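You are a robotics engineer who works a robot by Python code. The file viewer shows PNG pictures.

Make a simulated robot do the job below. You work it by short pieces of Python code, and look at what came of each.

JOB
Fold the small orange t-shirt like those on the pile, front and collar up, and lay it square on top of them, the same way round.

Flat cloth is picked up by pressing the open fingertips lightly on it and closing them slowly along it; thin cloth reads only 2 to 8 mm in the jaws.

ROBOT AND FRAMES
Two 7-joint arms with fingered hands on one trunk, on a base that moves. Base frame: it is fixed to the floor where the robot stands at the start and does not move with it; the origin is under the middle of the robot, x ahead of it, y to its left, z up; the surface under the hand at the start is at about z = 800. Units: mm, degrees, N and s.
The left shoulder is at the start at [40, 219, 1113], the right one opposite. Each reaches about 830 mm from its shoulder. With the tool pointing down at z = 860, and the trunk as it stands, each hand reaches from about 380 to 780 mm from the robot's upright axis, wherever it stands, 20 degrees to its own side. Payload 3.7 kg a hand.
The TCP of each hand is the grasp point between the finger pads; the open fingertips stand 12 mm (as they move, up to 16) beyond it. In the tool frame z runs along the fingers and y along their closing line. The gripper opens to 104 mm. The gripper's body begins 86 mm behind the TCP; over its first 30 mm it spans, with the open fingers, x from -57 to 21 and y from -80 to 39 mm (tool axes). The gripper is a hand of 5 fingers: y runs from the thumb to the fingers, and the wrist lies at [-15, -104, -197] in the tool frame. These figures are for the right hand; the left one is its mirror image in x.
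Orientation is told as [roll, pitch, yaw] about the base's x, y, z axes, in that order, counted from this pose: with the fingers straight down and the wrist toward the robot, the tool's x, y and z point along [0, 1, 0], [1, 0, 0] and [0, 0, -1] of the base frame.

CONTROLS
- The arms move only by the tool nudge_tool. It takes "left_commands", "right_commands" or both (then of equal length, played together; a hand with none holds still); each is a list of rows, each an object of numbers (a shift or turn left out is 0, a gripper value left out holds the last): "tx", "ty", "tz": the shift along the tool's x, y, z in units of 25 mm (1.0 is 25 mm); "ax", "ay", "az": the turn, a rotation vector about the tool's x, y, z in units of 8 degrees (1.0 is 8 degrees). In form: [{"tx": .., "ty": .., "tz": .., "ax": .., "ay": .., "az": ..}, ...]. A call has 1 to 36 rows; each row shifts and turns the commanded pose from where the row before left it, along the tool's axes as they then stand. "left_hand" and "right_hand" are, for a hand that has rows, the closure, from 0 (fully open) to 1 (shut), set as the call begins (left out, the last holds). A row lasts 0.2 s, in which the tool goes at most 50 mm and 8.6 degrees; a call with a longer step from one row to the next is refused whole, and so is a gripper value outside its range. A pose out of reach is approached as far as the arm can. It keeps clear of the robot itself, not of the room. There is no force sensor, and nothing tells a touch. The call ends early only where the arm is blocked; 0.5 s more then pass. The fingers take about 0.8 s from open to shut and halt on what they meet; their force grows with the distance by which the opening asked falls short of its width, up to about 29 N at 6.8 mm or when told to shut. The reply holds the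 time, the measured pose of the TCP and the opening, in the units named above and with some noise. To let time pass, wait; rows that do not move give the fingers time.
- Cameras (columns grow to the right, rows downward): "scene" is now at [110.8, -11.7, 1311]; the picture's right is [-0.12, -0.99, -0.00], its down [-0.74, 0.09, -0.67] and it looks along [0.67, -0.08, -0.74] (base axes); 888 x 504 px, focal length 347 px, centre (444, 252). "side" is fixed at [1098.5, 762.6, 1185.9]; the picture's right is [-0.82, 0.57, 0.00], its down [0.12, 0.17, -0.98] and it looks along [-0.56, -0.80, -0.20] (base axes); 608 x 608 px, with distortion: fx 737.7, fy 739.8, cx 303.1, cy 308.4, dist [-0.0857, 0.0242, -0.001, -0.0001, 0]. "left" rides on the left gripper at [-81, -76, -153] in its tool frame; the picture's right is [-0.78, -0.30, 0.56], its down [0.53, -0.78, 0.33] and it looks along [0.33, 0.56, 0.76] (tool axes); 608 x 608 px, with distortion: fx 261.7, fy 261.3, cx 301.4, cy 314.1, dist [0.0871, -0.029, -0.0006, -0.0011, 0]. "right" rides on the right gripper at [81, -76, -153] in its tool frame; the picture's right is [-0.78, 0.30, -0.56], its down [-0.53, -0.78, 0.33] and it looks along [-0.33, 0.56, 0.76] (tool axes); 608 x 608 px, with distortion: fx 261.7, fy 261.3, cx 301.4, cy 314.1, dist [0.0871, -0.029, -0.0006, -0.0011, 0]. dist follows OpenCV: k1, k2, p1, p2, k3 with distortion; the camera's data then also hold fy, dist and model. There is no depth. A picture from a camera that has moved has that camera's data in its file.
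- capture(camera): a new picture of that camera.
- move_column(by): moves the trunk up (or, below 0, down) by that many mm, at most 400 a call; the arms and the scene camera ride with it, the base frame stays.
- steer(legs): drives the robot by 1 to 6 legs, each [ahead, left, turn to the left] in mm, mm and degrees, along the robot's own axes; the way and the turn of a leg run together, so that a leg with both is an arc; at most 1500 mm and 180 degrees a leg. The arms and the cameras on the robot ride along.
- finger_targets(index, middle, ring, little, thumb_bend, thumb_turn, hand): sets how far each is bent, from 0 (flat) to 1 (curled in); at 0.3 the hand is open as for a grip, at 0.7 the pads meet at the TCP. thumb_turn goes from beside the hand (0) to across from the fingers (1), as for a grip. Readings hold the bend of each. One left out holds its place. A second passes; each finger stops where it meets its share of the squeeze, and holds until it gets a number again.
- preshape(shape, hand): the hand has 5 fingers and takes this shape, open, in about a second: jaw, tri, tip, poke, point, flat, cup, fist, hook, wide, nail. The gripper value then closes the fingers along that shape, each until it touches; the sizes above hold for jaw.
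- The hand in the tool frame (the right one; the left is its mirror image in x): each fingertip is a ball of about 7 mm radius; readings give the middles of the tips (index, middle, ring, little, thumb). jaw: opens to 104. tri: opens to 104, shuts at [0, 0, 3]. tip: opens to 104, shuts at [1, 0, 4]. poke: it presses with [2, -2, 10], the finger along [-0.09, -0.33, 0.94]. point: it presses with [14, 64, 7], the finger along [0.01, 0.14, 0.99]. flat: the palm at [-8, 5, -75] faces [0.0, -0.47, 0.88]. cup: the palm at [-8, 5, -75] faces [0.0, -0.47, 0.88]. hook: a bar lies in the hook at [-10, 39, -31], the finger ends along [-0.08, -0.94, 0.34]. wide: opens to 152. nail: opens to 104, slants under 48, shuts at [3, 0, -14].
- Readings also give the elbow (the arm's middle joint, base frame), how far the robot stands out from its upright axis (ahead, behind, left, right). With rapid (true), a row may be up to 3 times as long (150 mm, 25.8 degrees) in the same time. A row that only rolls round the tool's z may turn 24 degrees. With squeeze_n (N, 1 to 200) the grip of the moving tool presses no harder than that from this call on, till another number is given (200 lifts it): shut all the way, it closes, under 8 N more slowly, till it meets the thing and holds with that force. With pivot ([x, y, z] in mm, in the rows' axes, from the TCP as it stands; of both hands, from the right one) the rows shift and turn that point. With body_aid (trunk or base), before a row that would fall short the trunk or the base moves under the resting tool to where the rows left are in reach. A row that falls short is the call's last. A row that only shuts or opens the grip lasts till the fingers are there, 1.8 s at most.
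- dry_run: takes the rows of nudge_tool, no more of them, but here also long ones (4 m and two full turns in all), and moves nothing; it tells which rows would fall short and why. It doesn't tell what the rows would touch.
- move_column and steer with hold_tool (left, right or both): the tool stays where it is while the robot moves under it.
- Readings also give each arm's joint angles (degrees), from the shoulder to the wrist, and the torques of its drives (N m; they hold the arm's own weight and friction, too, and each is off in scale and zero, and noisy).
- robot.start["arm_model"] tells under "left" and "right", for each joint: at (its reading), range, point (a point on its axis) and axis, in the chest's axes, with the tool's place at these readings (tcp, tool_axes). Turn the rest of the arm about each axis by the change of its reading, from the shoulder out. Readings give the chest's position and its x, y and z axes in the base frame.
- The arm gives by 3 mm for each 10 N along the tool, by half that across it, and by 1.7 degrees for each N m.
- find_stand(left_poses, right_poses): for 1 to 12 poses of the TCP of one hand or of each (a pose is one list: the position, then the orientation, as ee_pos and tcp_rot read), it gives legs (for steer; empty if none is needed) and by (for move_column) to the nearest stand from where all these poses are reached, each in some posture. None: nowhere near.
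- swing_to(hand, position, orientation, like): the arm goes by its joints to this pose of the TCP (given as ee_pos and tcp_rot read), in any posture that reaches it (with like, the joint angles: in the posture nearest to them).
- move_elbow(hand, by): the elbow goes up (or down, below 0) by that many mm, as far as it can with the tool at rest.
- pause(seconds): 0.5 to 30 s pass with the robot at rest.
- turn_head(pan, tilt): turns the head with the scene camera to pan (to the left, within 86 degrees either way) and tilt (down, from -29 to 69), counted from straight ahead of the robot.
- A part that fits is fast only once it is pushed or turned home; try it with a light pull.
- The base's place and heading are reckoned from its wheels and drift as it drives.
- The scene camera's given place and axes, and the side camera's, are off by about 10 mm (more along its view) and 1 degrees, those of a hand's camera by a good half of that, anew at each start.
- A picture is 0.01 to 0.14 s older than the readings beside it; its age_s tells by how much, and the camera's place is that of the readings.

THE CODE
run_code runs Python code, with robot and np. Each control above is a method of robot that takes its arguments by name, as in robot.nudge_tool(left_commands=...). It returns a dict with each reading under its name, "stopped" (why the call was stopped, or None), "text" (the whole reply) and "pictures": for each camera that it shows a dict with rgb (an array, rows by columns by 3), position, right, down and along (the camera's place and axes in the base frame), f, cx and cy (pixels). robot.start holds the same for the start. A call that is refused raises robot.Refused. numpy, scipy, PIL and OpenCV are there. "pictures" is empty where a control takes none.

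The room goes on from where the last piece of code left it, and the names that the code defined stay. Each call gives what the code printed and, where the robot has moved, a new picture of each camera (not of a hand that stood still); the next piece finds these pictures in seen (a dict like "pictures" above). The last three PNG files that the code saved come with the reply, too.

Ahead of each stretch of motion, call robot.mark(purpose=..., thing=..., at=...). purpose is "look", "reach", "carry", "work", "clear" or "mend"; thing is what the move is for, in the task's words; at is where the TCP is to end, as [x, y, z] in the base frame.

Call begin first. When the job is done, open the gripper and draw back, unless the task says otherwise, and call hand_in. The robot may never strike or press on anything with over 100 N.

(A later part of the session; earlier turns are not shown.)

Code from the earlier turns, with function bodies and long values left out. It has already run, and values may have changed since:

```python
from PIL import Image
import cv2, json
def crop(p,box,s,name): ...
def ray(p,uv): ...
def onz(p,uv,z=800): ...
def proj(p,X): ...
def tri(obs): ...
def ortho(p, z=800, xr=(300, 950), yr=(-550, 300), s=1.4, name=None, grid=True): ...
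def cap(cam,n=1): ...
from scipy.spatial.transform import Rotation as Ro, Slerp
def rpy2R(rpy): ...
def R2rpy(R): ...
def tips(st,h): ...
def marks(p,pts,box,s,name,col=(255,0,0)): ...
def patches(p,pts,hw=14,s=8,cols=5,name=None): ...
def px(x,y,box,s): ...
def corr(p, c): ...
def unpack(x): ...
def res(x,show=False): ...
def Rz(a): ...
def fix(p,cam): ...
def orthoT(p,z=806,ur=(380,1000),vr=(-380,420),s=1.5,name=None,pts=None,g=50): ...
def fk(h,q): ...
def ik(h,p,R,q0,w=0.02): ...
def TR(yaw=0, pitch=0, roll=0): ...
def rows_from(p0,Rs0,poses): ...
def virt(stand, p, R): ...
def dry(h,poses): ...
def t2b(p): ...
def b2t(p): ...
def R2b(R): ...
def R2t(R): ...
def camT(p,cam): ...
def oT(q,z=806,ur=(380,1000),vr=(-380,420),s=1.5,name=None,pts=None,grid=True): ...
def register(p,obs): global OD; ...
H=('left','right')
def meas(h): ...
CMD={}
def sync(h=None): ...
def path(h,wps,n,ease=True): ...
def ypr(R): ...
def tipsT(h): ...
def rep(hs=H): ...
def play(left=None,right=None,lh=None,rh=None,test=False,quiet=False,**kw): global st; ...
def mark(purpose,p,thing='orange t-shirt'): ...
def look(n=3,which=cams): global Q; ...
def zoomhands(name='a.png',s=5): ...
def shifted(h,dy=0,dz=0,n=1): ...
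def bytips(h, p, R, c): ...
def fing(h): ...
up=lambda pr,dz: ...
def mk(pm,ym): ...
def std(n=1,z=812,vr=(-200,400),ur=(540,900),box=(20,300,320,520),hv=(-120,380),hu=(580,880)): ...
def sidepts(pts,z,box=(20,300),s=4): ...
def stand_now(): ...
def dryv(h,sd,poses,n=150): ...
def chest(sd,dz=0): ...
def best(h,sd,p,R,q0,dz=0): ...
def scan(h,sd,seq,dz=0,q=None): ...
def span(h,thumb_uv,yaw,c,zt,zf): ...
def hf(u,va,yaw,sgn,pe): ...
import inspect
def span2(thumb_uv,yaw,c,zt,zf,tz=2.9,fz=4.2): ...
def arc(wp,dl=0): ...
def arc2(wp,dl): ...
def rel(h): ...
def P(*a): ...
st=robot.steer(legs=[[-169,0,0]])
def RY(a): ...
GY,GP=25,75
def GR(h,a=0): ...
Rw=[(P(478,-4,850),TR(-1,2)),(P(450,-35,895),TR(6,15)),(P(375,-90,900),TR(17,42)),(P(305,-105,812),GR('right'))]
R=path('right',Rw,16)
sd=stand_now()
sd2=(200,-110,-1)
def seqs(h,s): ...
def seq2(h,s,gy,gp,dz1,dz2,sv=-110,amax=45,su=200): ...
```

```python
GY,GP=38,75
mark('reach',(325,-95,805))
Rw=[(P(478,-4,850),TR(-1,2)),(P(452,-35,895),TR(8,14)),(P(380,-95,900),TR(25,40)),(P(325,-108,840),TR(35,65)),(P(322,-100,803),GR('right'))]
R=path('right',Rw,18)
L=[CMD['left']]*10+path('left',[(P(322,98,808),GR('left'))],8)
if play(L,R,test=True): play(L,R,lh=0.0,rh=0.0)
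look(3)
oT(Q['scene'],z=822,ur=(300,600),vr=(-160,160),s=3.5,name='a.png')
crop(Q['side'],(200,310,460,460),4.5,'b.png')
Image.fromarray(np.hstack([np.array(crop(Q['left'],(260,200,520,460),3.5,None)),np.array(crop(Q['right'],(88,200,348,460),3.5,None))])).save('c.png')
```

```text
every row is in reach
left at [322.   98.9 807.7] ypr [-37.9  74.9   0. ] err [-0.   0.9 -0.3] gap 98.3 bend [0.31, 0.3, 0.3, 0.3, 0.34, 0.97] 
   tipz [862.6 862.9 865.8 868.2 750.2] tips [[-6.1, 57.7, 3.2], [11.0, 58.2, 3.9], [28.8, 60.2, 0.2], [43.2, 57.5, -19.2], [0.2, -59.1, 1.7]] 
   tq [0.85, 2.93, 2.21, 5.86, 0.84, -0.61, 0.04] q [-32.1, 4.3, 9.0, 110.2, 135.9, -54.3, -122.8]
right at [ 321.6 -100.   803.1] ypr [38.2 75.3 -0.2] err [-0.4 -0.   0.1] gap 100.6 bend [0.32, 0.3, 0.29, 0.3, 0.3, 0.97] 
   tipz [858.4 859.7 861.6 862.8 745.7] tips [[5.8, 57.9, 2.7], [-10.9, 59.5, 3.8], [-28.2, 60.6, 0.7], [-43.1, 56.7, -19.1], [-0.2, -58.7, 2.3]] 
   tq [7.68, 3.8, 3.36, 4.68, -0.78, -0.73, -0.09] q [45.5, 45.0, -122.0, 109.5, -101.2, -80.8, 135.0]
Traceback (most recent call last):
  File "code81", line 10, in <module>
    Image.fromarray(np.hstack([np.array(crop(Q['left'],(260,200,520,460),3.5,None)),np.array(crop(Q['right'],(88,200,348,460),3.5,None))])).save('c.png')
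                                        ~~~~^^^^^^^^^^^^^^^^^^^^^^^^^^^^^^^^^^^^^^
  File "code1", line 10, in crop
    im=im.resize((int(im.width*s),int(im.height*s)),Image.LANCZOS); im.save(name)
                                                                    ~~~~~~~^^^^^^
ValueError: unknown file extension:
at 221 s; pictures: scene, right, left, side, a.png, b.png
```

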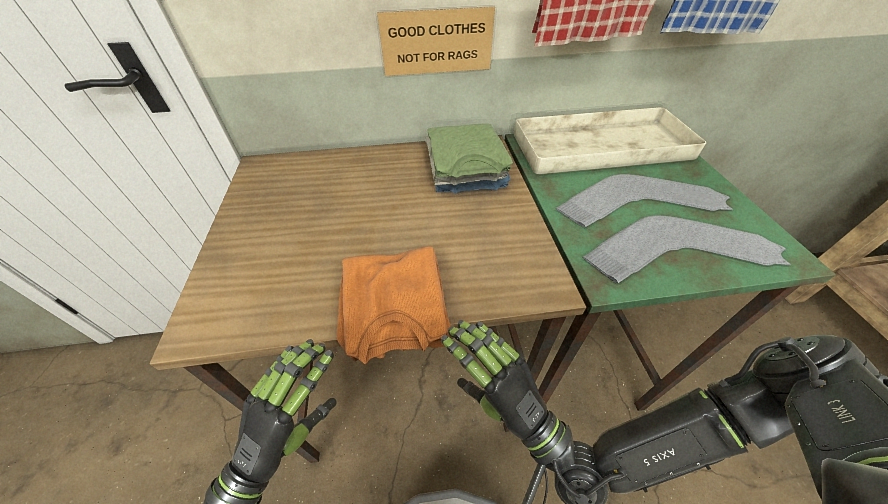

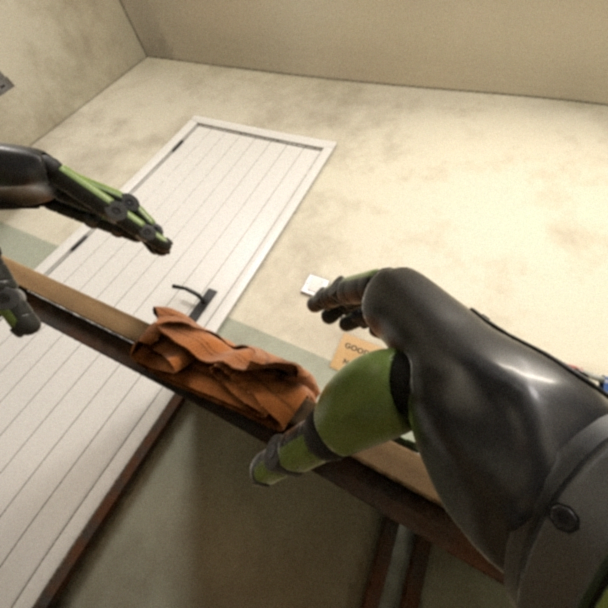

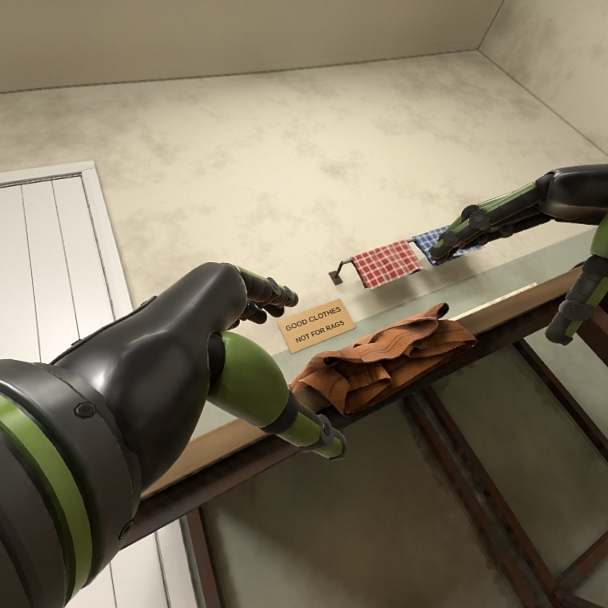

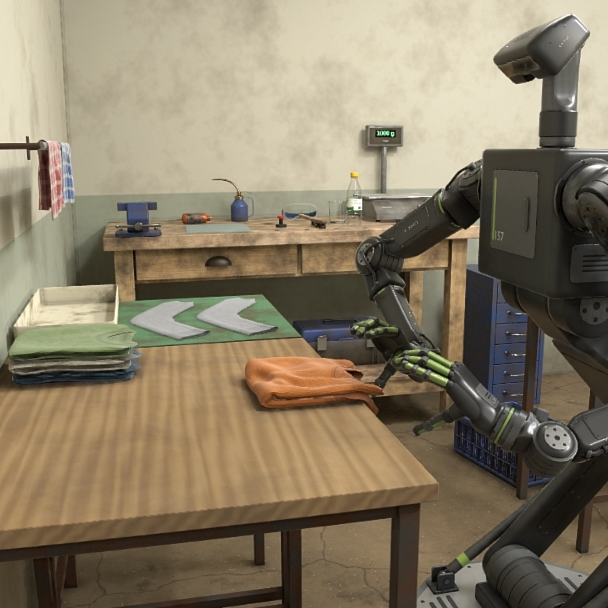

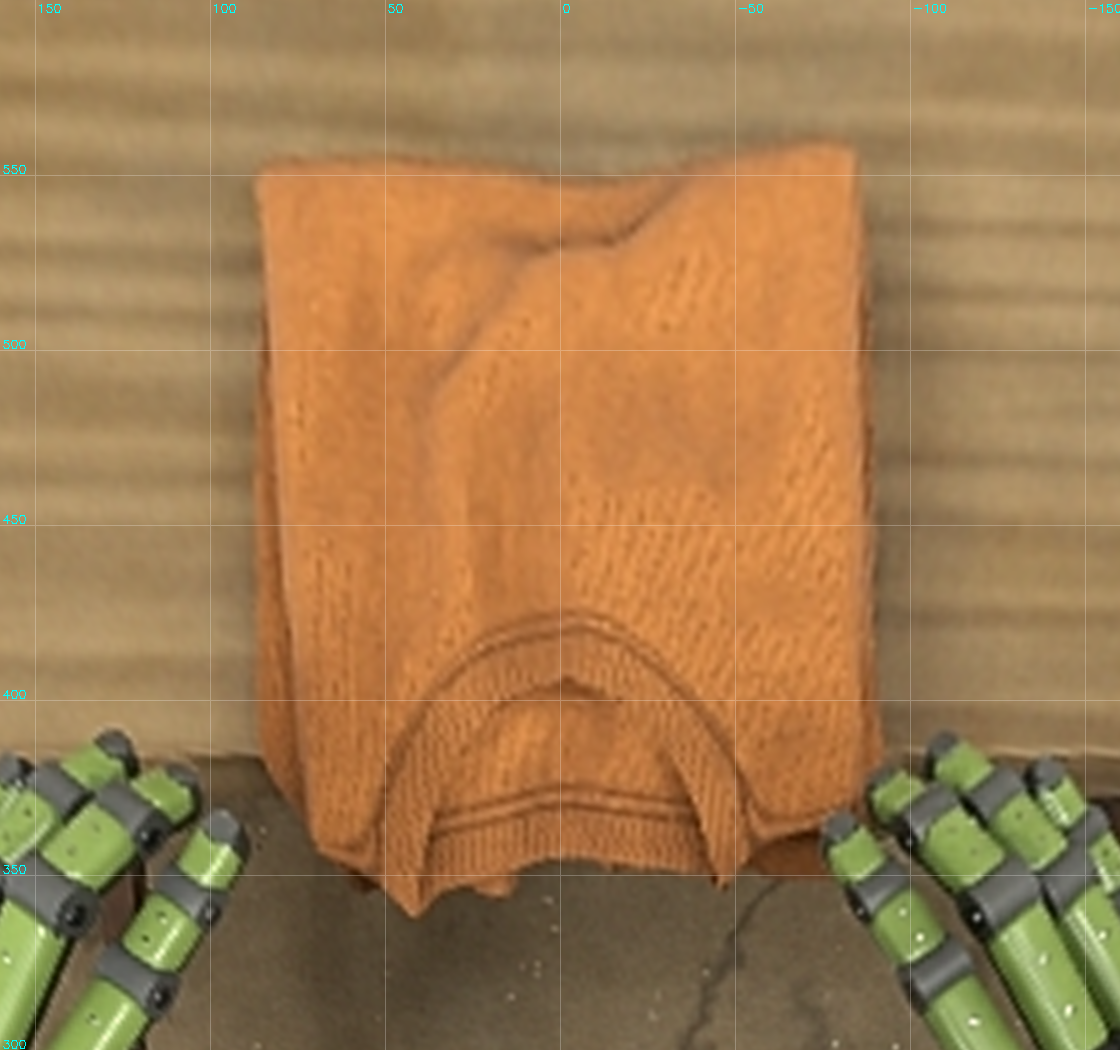

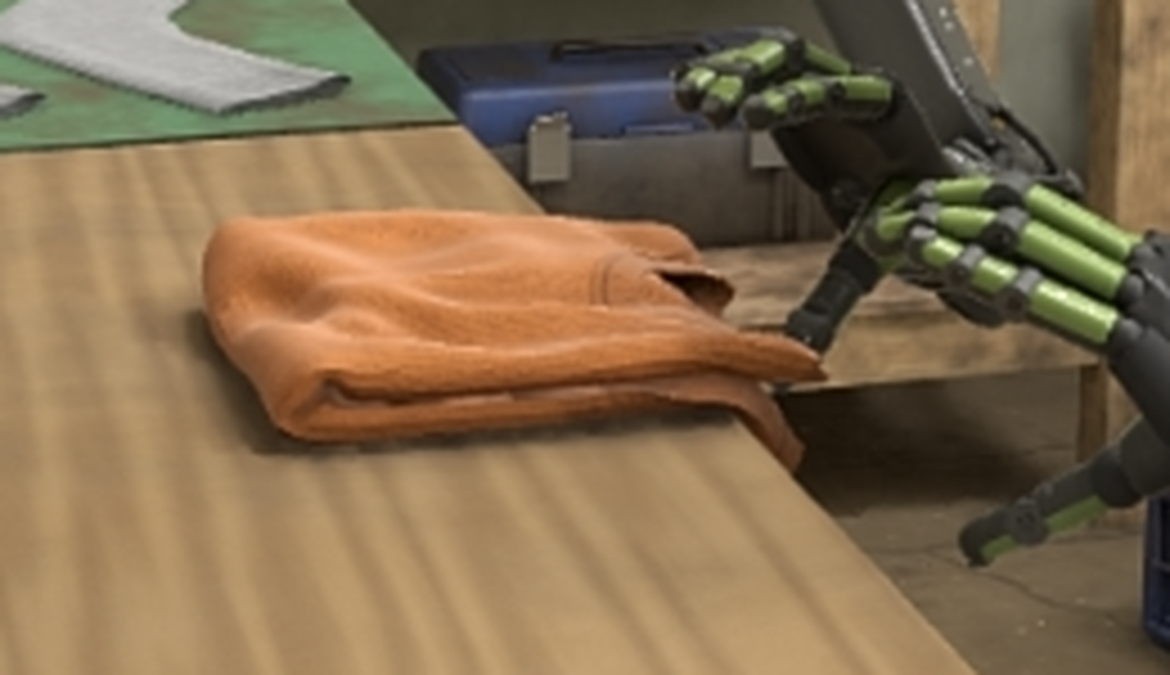

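```python
def front(q,u,vr=(-130,130),zr=(735,865),s=5):
    v=np.linspace(vr[1],vr[0],int((vr[1]-vr[0])*s)); z=np.linspace(zr[1],zr[0],int((zr[1]-zr[0])*s))
    V,Z=np.meshgrid(v,z); pts=np.stack([np.full(V.size,u),V.ravel(),Z.ravel()],1)
    uv=proj(q,pts).reshape(*V.shape,2).astype(np.float32)
    im=cv2.remap(q['rgb'],uv[...,0],uv[...,1],cv2.INTER_CUBIC)
    im=np.clip((im/255.)**0.7*255,0,255).astype(np.uint8)
    for a in range(-200,400,20):
        if vr[0]<a<vr[1]:
            x=int((vr[1]-a)*s); cv2.line(im,(x,0),(x,8),(0,255,255),1); cv2.putText(im,str(a),(x-10,22),0,0.45,(0,255,255),1)
    for a in range(700,1200,20):
        if zr[0]<a<zr[1]:
            y=int((zr[1]-a)*s); cv2.line(im,(0,y),(8,y),(0,255,255),1); cv2.putText(im,str(a),(10,y+4),0,0.45,(0,255,255),1)
    return im
look(5)
Image.fromarray(np.vstack([front(Q['left'],365),front(Q['right'],365)])).save('a.png')
print(Q['left']['position'],Q['right']['position'])
```

```text
[133.99 141.45 773.06] [ 146.87 -139.33  774.93]
at 221 s; pictures: a.png
```

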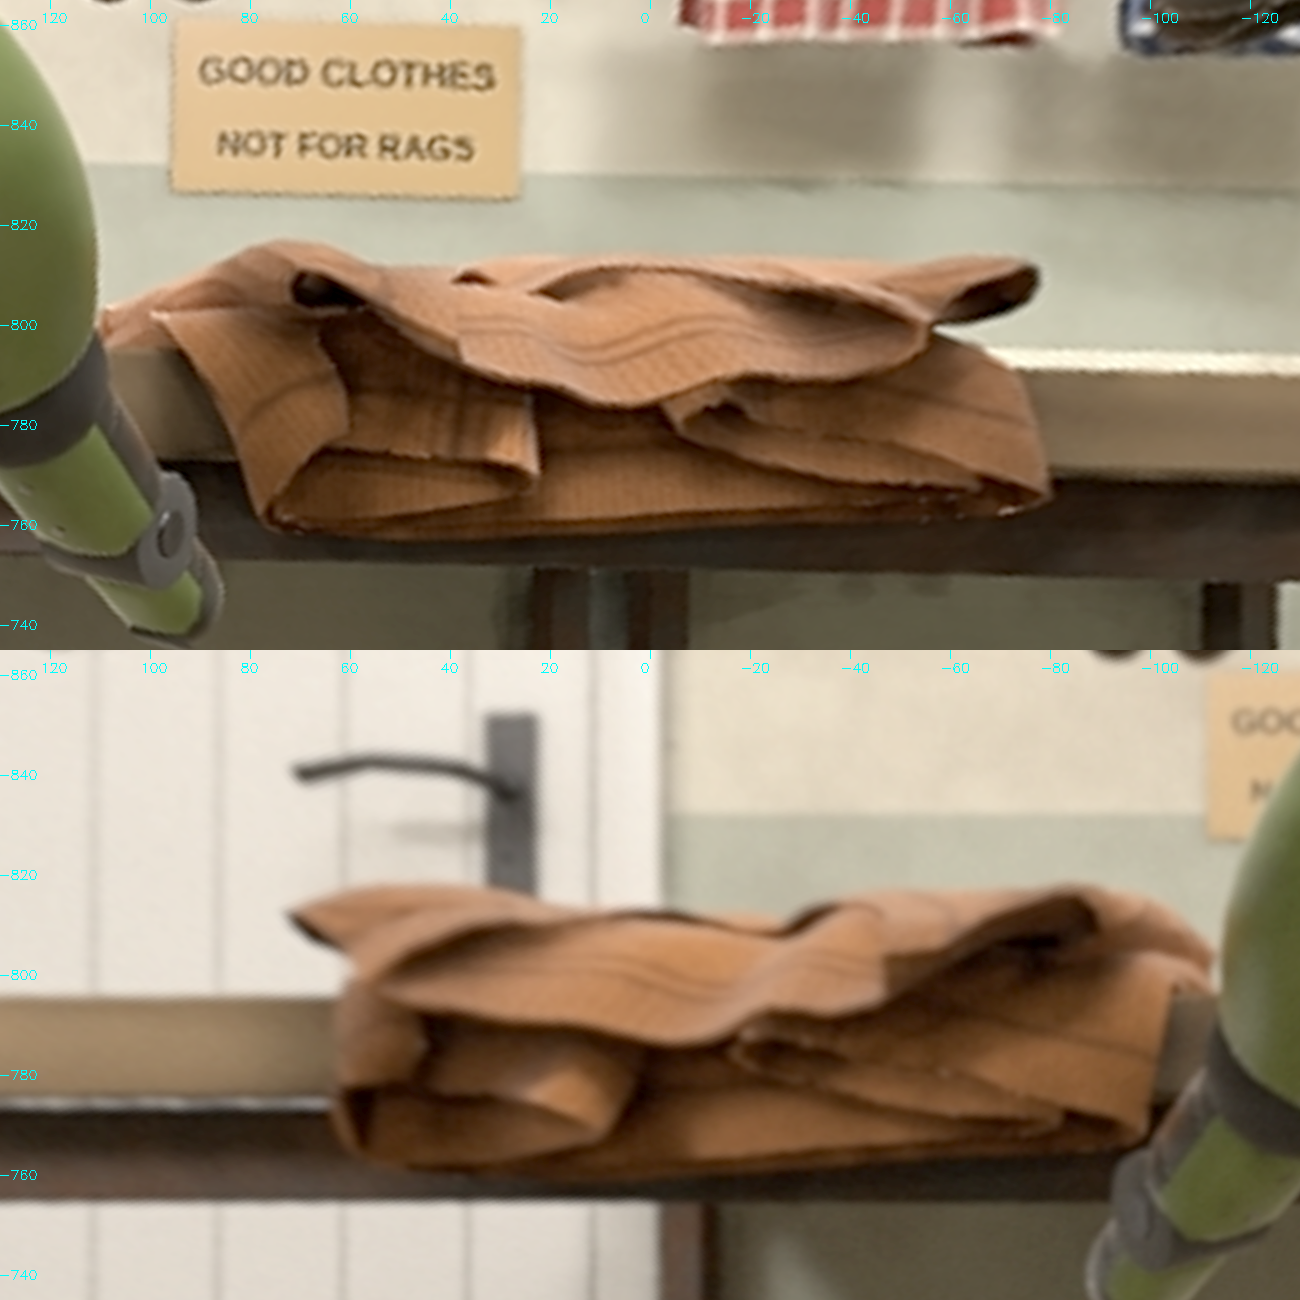

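```python
a=marks(Q['scene'],np.vstack([tipsT('left'),tipsT('right'),[[400,v,802.1] for v in (377.3,200,110,-100,-200,-327.5)]]),(230,290,610,440),4,None)
b=marks(Q['side'],np.vstack([tipsT('left'),tipsT('right'),[[400,v,802.1] for v in (200,110,-100,-200)]]),(290,310,480,460),8,None)
Image.fromarray(a).save('a.png');Image.fromarray(b).save('b.png')
def seq3(h,s,gy,gp,amax=52,aend=30,sv=-110,su=200,dz=0):
    G=lambda a:RY(a)@TR(-s*gy,gp)
    sd2=(su,sv,-1)
    a=[(P(330,s*85,770),G(0)),(P(388,s*58,768),G(0)),(P(380,s*58,815),G(0)),(P(400,s*58,870),G(amax*0.3)),(P(440,s*58,940),G(amax*0.65)),(P(500,s*58,1010),G(amax)),(P(540,s*58,1090-dz),G(amax))]
    b=[(P(925,-197+s*58,1060-dz),G(amax)),(P(850,-197+s*58,990-dz),G((amax+aend)/2)),(P(772,-197+s*58,897-dz),G(aend)),(P(690,-197+s*75,897-dz),G(aend))]
    return [virt(sd,p,R) for p,R in a]+[virt(sd2,p,R) for p,R in b]
for gy,gp in((38,85),(42,85),(42,90)):
    rows={h+'_commands':rows_from(st[h+'_ee_pos'],rpy2R(st[h+'_tcp_rot']),seq3(h,s,gy,gp)) for h,s in(('left',1),('right',-1))}
    print(gy,gp,robot.dry_run(**rows)['text'][:330])
print(robot.finger_targets.__doc__)
```

```text
38 85 every row is in reach
left fingertips at the last pose, as now bent (base frame): [[455.0, -242.0, 946.0], [468.0, -234.0, 940.0], [481.0, -222.0, 939.0], [484.0, -198.0, 940.0], [400.0, -209.0, 848.0]]
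right fingertips at the last pose, as now bent (base frame): [[410.0, -363.0, 945.0], [416.0, -378.0, 940.0], [417.0, -395.0, 9
42 85 every row is in reach
left fingertips at the last pose, as now bent (base frame): [[454.0, -242.0, 947.0], [468.0, -235.0, 940.0], [482.0, -224.0, 938.0], [486.0, -200.0, 939.0], [401.0, -209.0, 848.0]]
right fingertips at the last pose, as now bent (base frame): [[409.0, -363.0, 946.0], [416.0, -377.0, 940.0], [419.0, -394.0, 9
42 90 every row is in reach
left fingertips at the last pose, as now bent (base frame): [[452.0, -238.0, 949.0], [467.0, -230.0, 943.0], [480.0, -219.0, 940.0], [484.0, -195.0, 940.0], [402.0, -213.0, 846.0]]
right fingertips at the last pose, as now bent (base frame): [[405.0, -365.0, 948.0], [412.0, -379.0, 942.0], [415.0, -396.0, 9
None
at 221 s; pictures: scene, side, a.png, b.png
```

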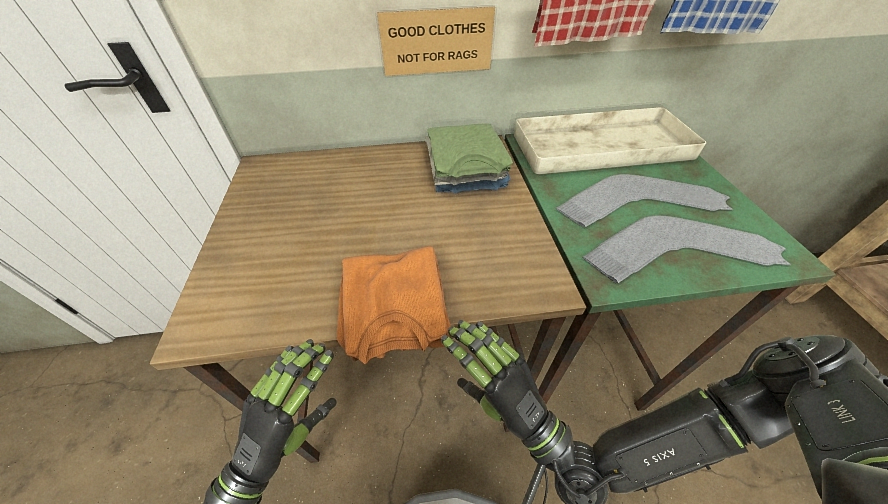

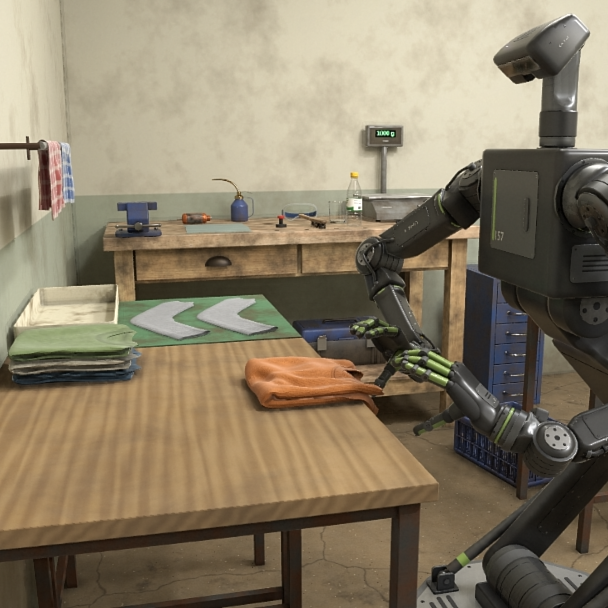

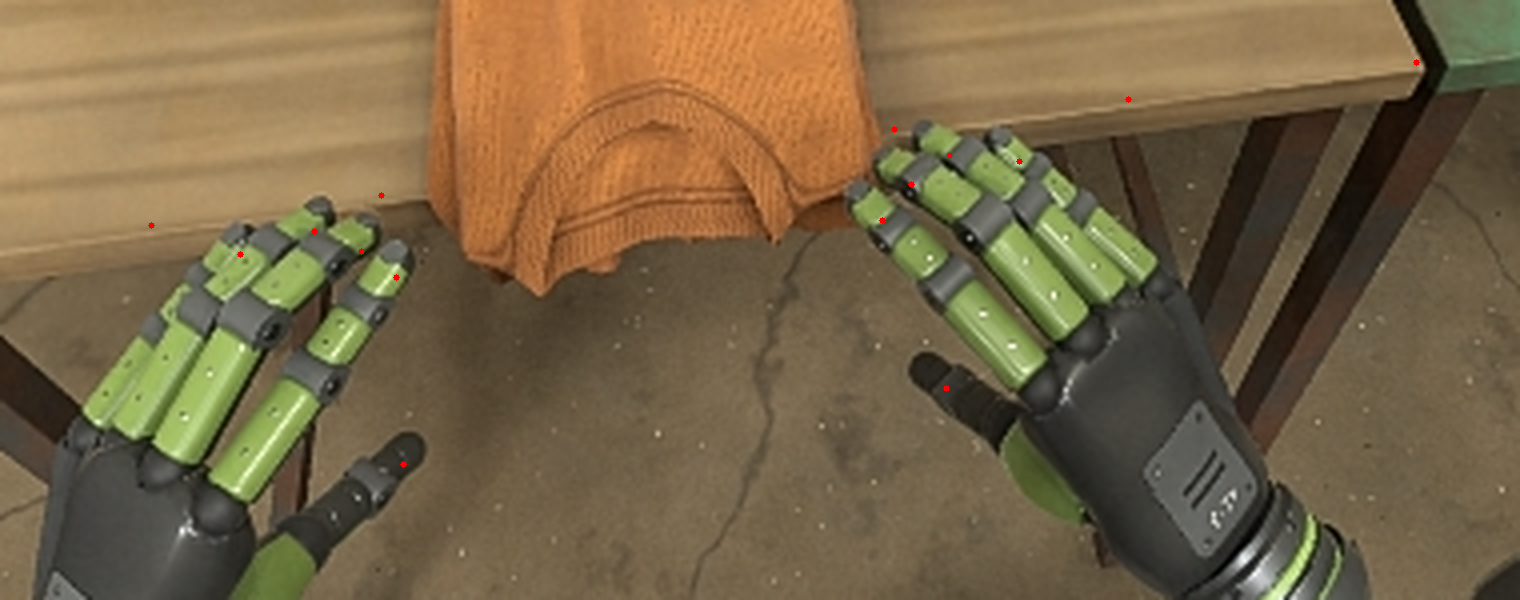

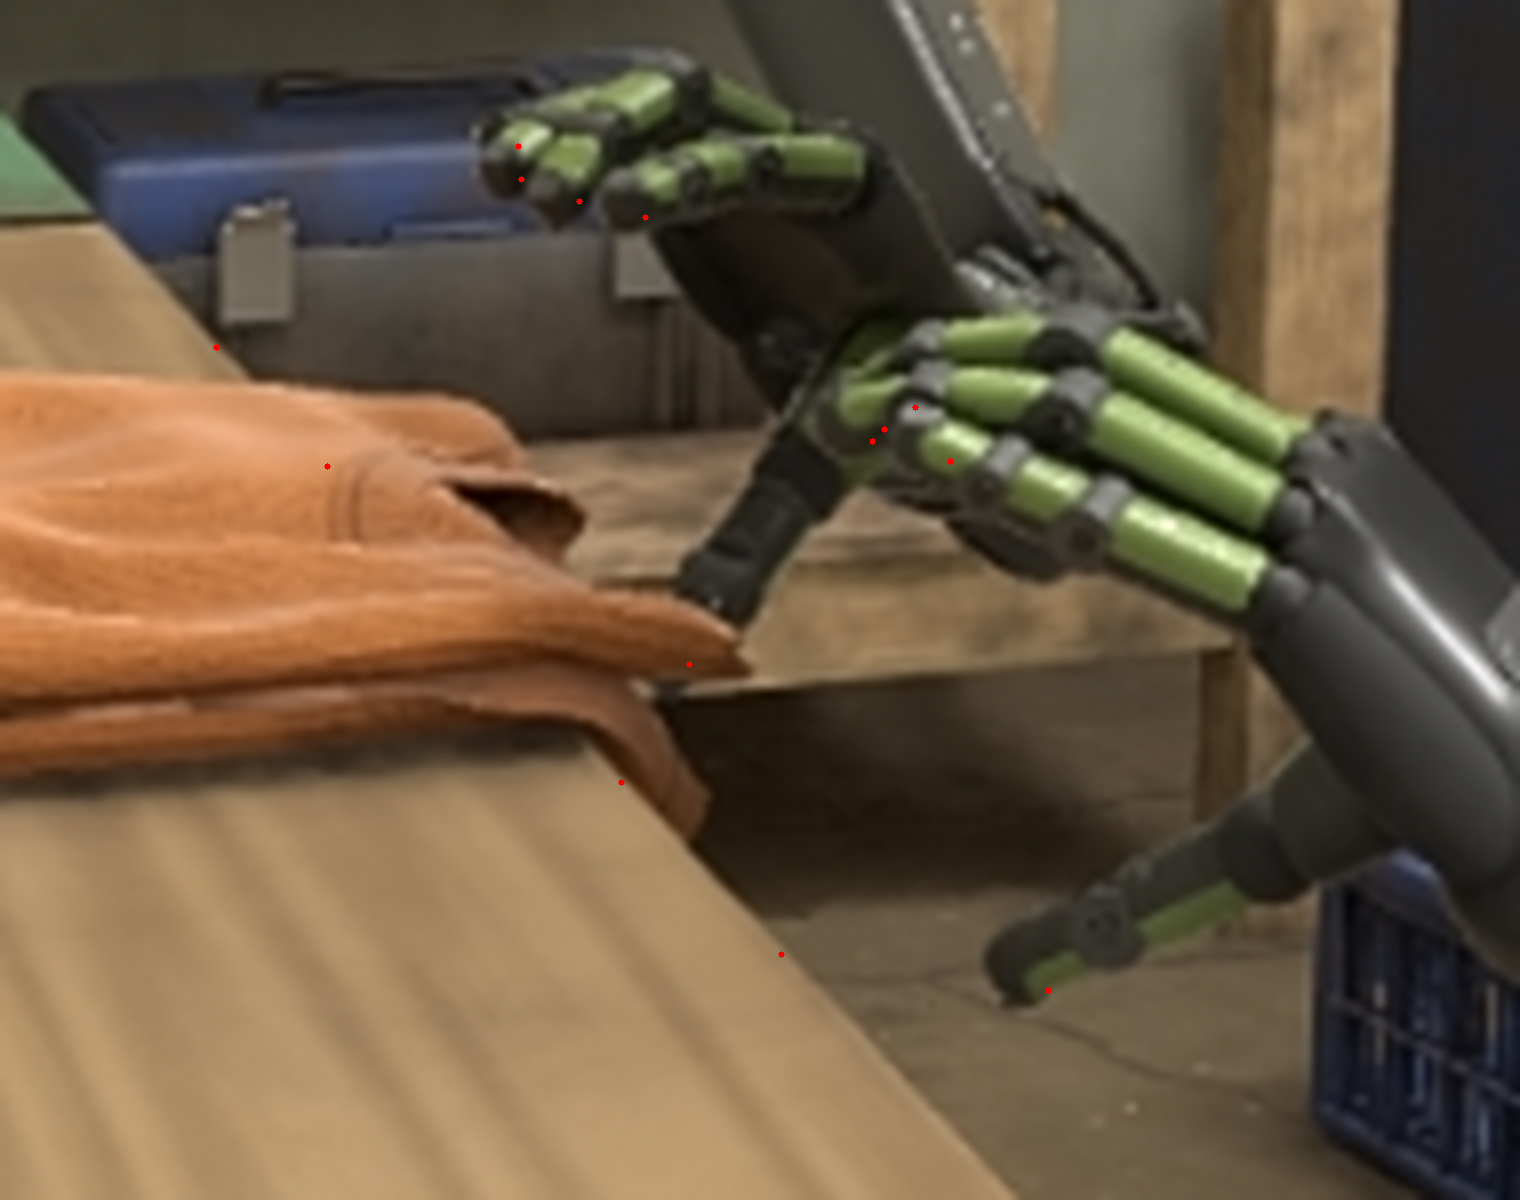

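```python
p0=cap('scene',5)
patches(p0,{'tnl':(149.4,363.3),'tnr':(585.8,307.4),'tfl':(240.5,155.2),'lt':(331.8,402.7),'rt':(461.8,382.7),'li':(328.5,354.3),'ri':(445.0,339.6)},cols=4,name='a.png')
ps=cap('side',5)
patches(ps,{'lt':(417.3,430.6),'ri':(368.5,335.0),'ll':(404.7,364.0)},cols=3,name='b.png')
```

```text
at 221 s; pictures: a.png, b.png
```

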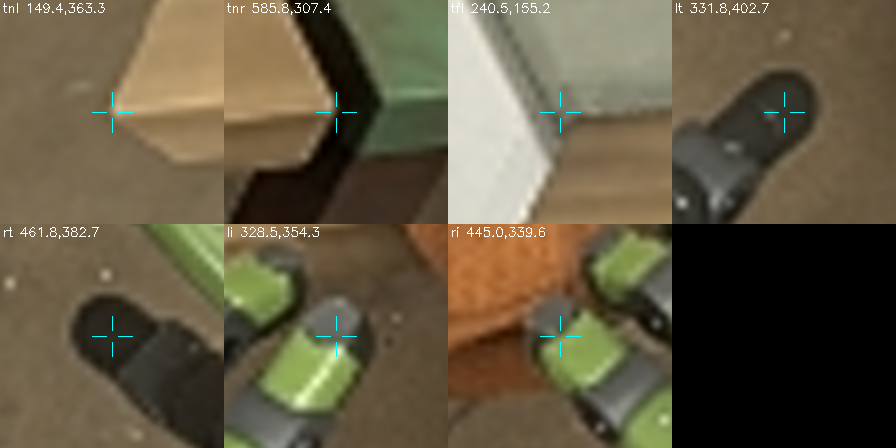

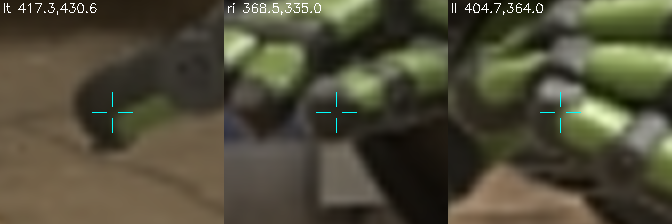

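```python
def rereg(p,obs):
    cb={h:(t2b(CMD[h][0]),R2b(CMD[h][1])) for h in H}
    register(p,obs)
    for h in H: CMD[h]=(b2t(cb[h][0]),R2t(cb[h][1]))
rereg(p0,{'tnl':(149.2,363.3),'tnr':(585.8,307.4)})
qs,qd=camT(p0,'scene'),camT(ps,'side')
print('tfl',onz(qs,(240.5,155.8),802.1))
X,e=tri([(qs,(331.6,401.8)),(qd,(416.9,430.2))]); print('left thumb',X.round(1),e,(X-tipsT('left')[4]).round(1))
X,e=tri([(qs,(444.8,338.8)),(qd,(368.0,334.6))]); print('right index',X.round(1),e,(X-tipsT('right')[0]).round(1))
print(stand_now()); rep()
look(4)
Image.fromarray(np.vstack([front(Q['left'],396),front(Q['right'],396)])).save('a.png')
oT(Q['scene'],z=865,ur=(680,1000),vr=(-340,-60),s=3.5,name='b.png')
```

```text
OD [ 2.16 -5.52  0.79] res [ 0.01 -0.51 -0.01  0.51]
tfl [983.92 384.46 802.1 ]
left thumb [317.9 105.8 755.7] [np.float64(1.1), np.float64(1.1)] [ 2.4 -2.7  5.5]
right index [340.4 -76.1 865.8] [np.float64(1.9), np.float64(1.9)] [4.  7.6 7.3]
(np.float64(-10.92597681307878), np.float64(-36.06375292154099), np.float64(-0.6919432127953752))
left at [326.3  99.9 807.7] ypr [-37.8  74.9   0. ] err [-0.   0.9 -0.3] gap 98.3 bend [0.31, 0.3, 0.3, 0.3, 0.34, 0.97] 
   tipz [862.6 862.9 865.8 868.2 750.2] tips [[-6.1, 57.7, 3.2], [11.0, 58.2, 3.9], [28.8, 60.2, 0.2], [43.2, 57.5, -19.2], [0.2, -59.1, 1.7]] 
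   tq [0.85, 2.93, 2.21, 5.86, 0.84, -0.61, 0.04] q [-32.1, 4.3, 9.0, 110.2, 135.9, -54.3, -122.8]
right at [326.4 -99.  803.1] ypr [38.3 75.3 -0.2] err [-0.4 -0.   0.1] gap 100.6 bend [0.32, 0.3, 0.29, 0.3, 0.3, 0.97] 
   tipz [858.4 859.7 861.6 862.8 745.7] tips [[5.8, 57.9, 2.7], [-10.9, 59.5, 3.8], [-28.2, 60.6, 0.7], [-43.1, 56.7, -19.1], [-0.2, -58.7, 2.3]] 
   tq [7.68, 3.8, 3.36, 4.68, -0.78, -0.73, -0.09] q [45.5, 45.0, -122.0, 109.5, -101.2, -80.8, 135.0]
at 221 s; pictures: a.png, b.png
```

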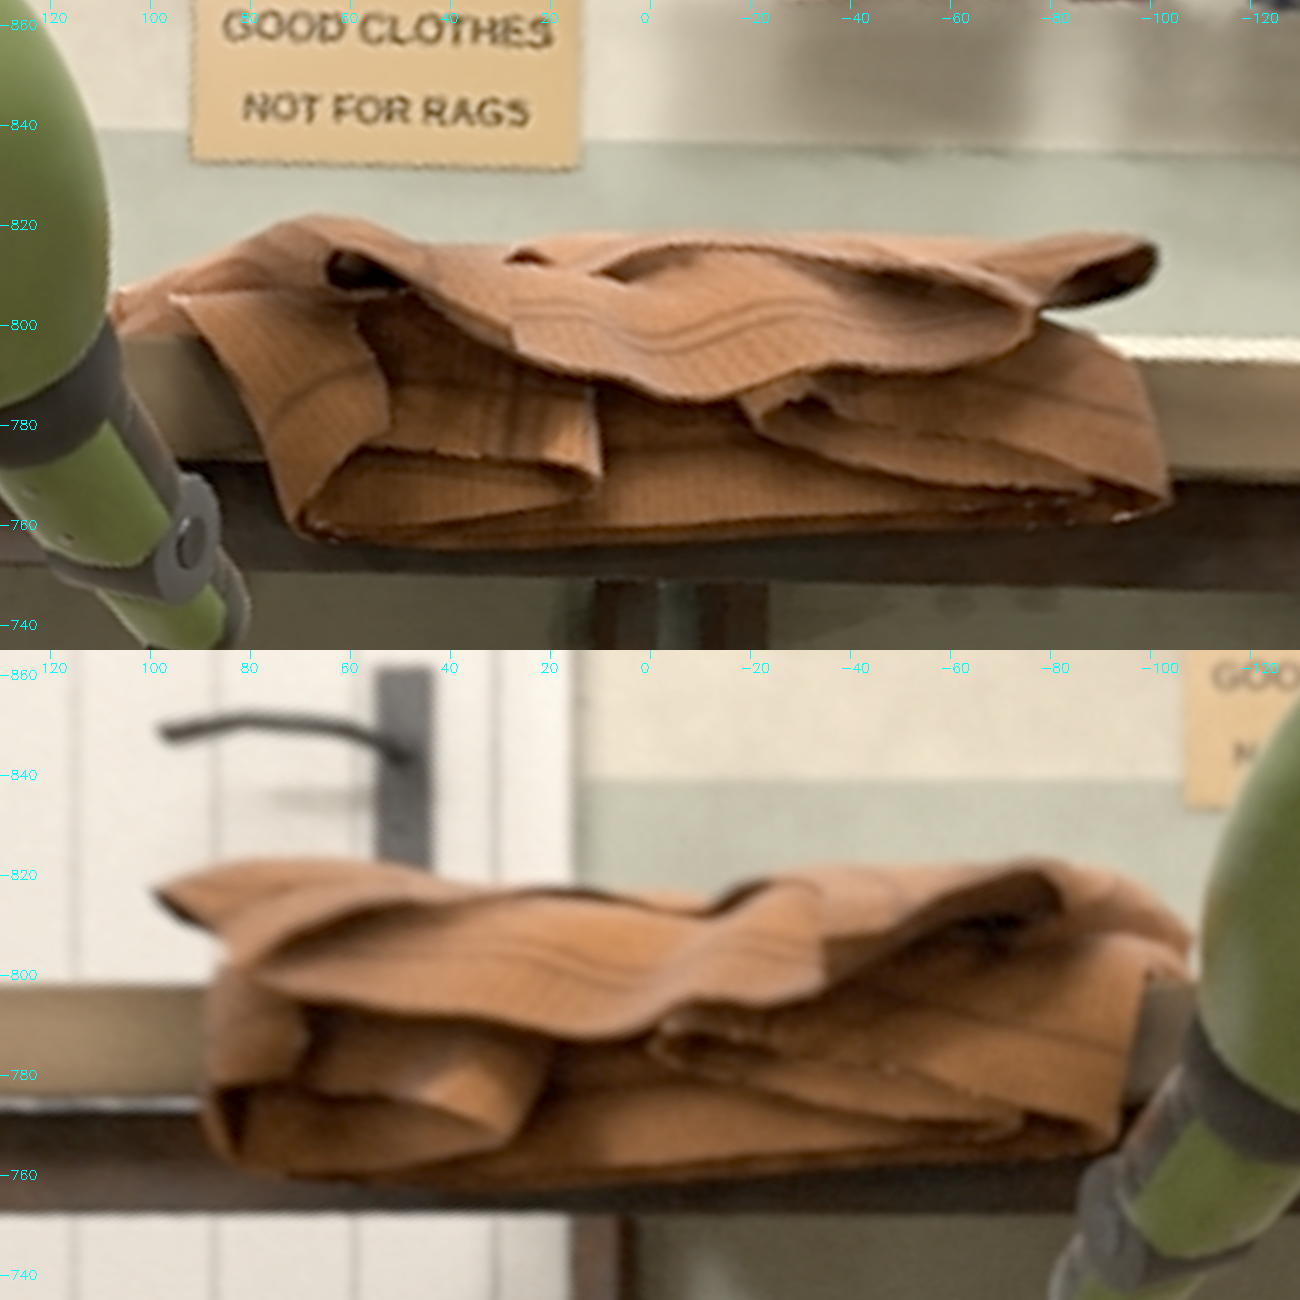

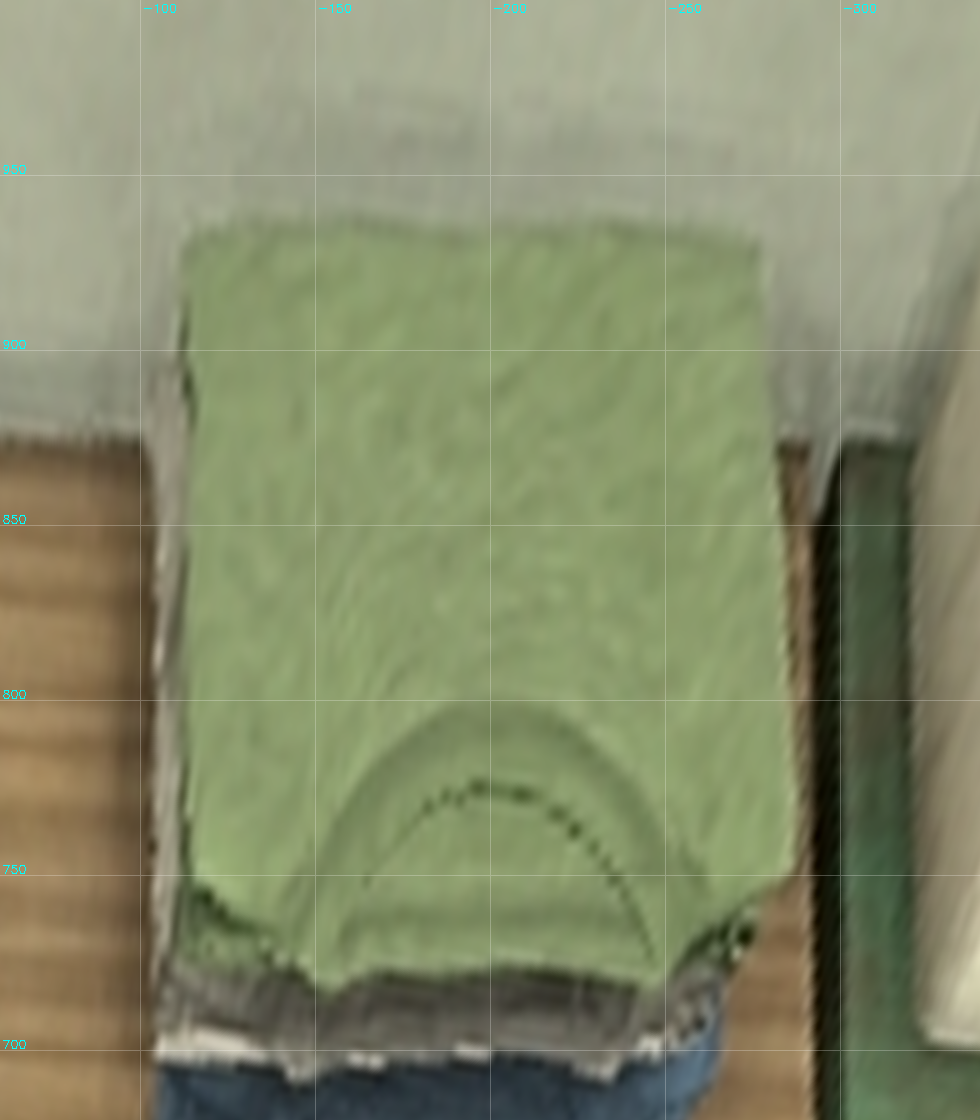

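```python
OFF={'left':P(2.4,-2.7,5.0),'right':P(4,7,6.0)}
mark('reach',(384,0,762))
ft=dict(index=0.1,middle=0.1,ring=0.1,little=0.1,thumb_bend=0.62,thumb_turn=1.0)
try:
    st=robot.finger_targets(hand='both',**ft)
except Exception as e:
    print('refused',e)
    for h in H: st=robot.finger_targets(hand=h,**ft)
rep()
```

```text
refused name a hand and at least one of index, middle, ring, little, thumb_bend, thumb_turn, and nothing else
left at [326.4 100.1 807.7] ypr [-37.8  74.9   0. ] err [ 0.   1.1 -0.3] gap 98.3 bend [0.1, 0.1, 0.1, 0.09, 0.33, 1.0] 
   tipz [893.1 899.  894.3 883.7 780.2] tips [[-8.9, 85.2, -12.1], [10.9, 92.5, -7.6], [30.9, 86.1, -13.4], [49.9, 70.5, -30.3], [-1.1, -27.2, 4.7]] 
   tq [0.42, 2.48, 2.0, 6.15, 0.82, -0.53, 0.01] q [-32.1, 4.3, 9.0, 110.2, 135.9, -54.3, -122.8]
right at [327.2 -98.5 802.8] ypr [38.2 75.3 -0.2] err [ 0.4  0.5 -0.2] gap 90.4 bend [0.1, 0.1, 0.1, 0.09, 0.38, 1.0] 
   tipz [888.6 893.8 890.7 879.  785.2] tips [[9.5, 85.3, -13.0], [-10.7, 91.8, -8.8], [-30.7, 87.2, -13.8], [-50.5, 71.0, -29.3], [0.3, -17.5, 2.5]] 
   tq [7.03, 3.62, 3.02, 4.14, -0.81, -0.75, -0.04] q [45.5, 44.9, -122.0, 109.4, -101.1, -80.8, 135.1]
at 224 s; pictures: scene, right, side
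```

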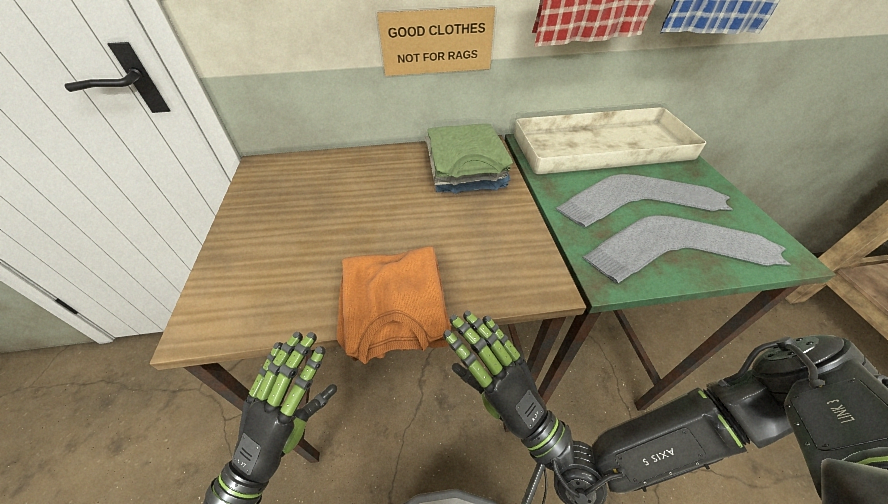

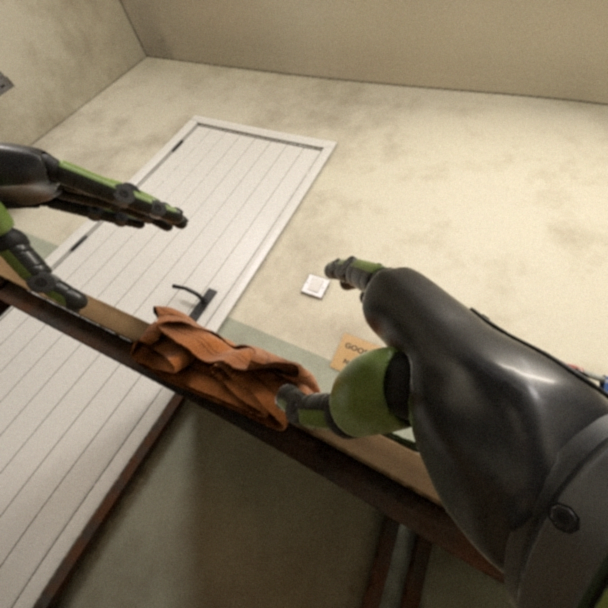

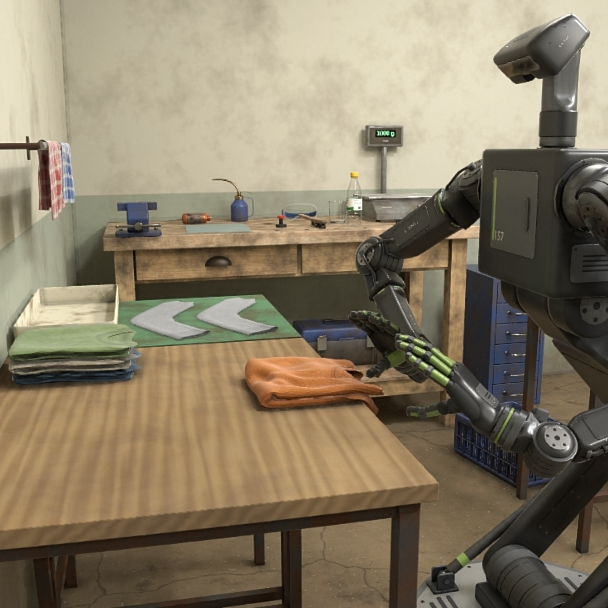

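```python
r=robot.capture(camera='side'); print({k:r[k] for k in r if 'fingertips' in k or 'bend' in k})
print(r['text'][:300])
look(2)
crop(Q['side'],(290,290,490,460),6,'b.png')
zoomhands('c.png')
```

```text
{}
taken
at 224 s; pictures: b.png, c.png
```

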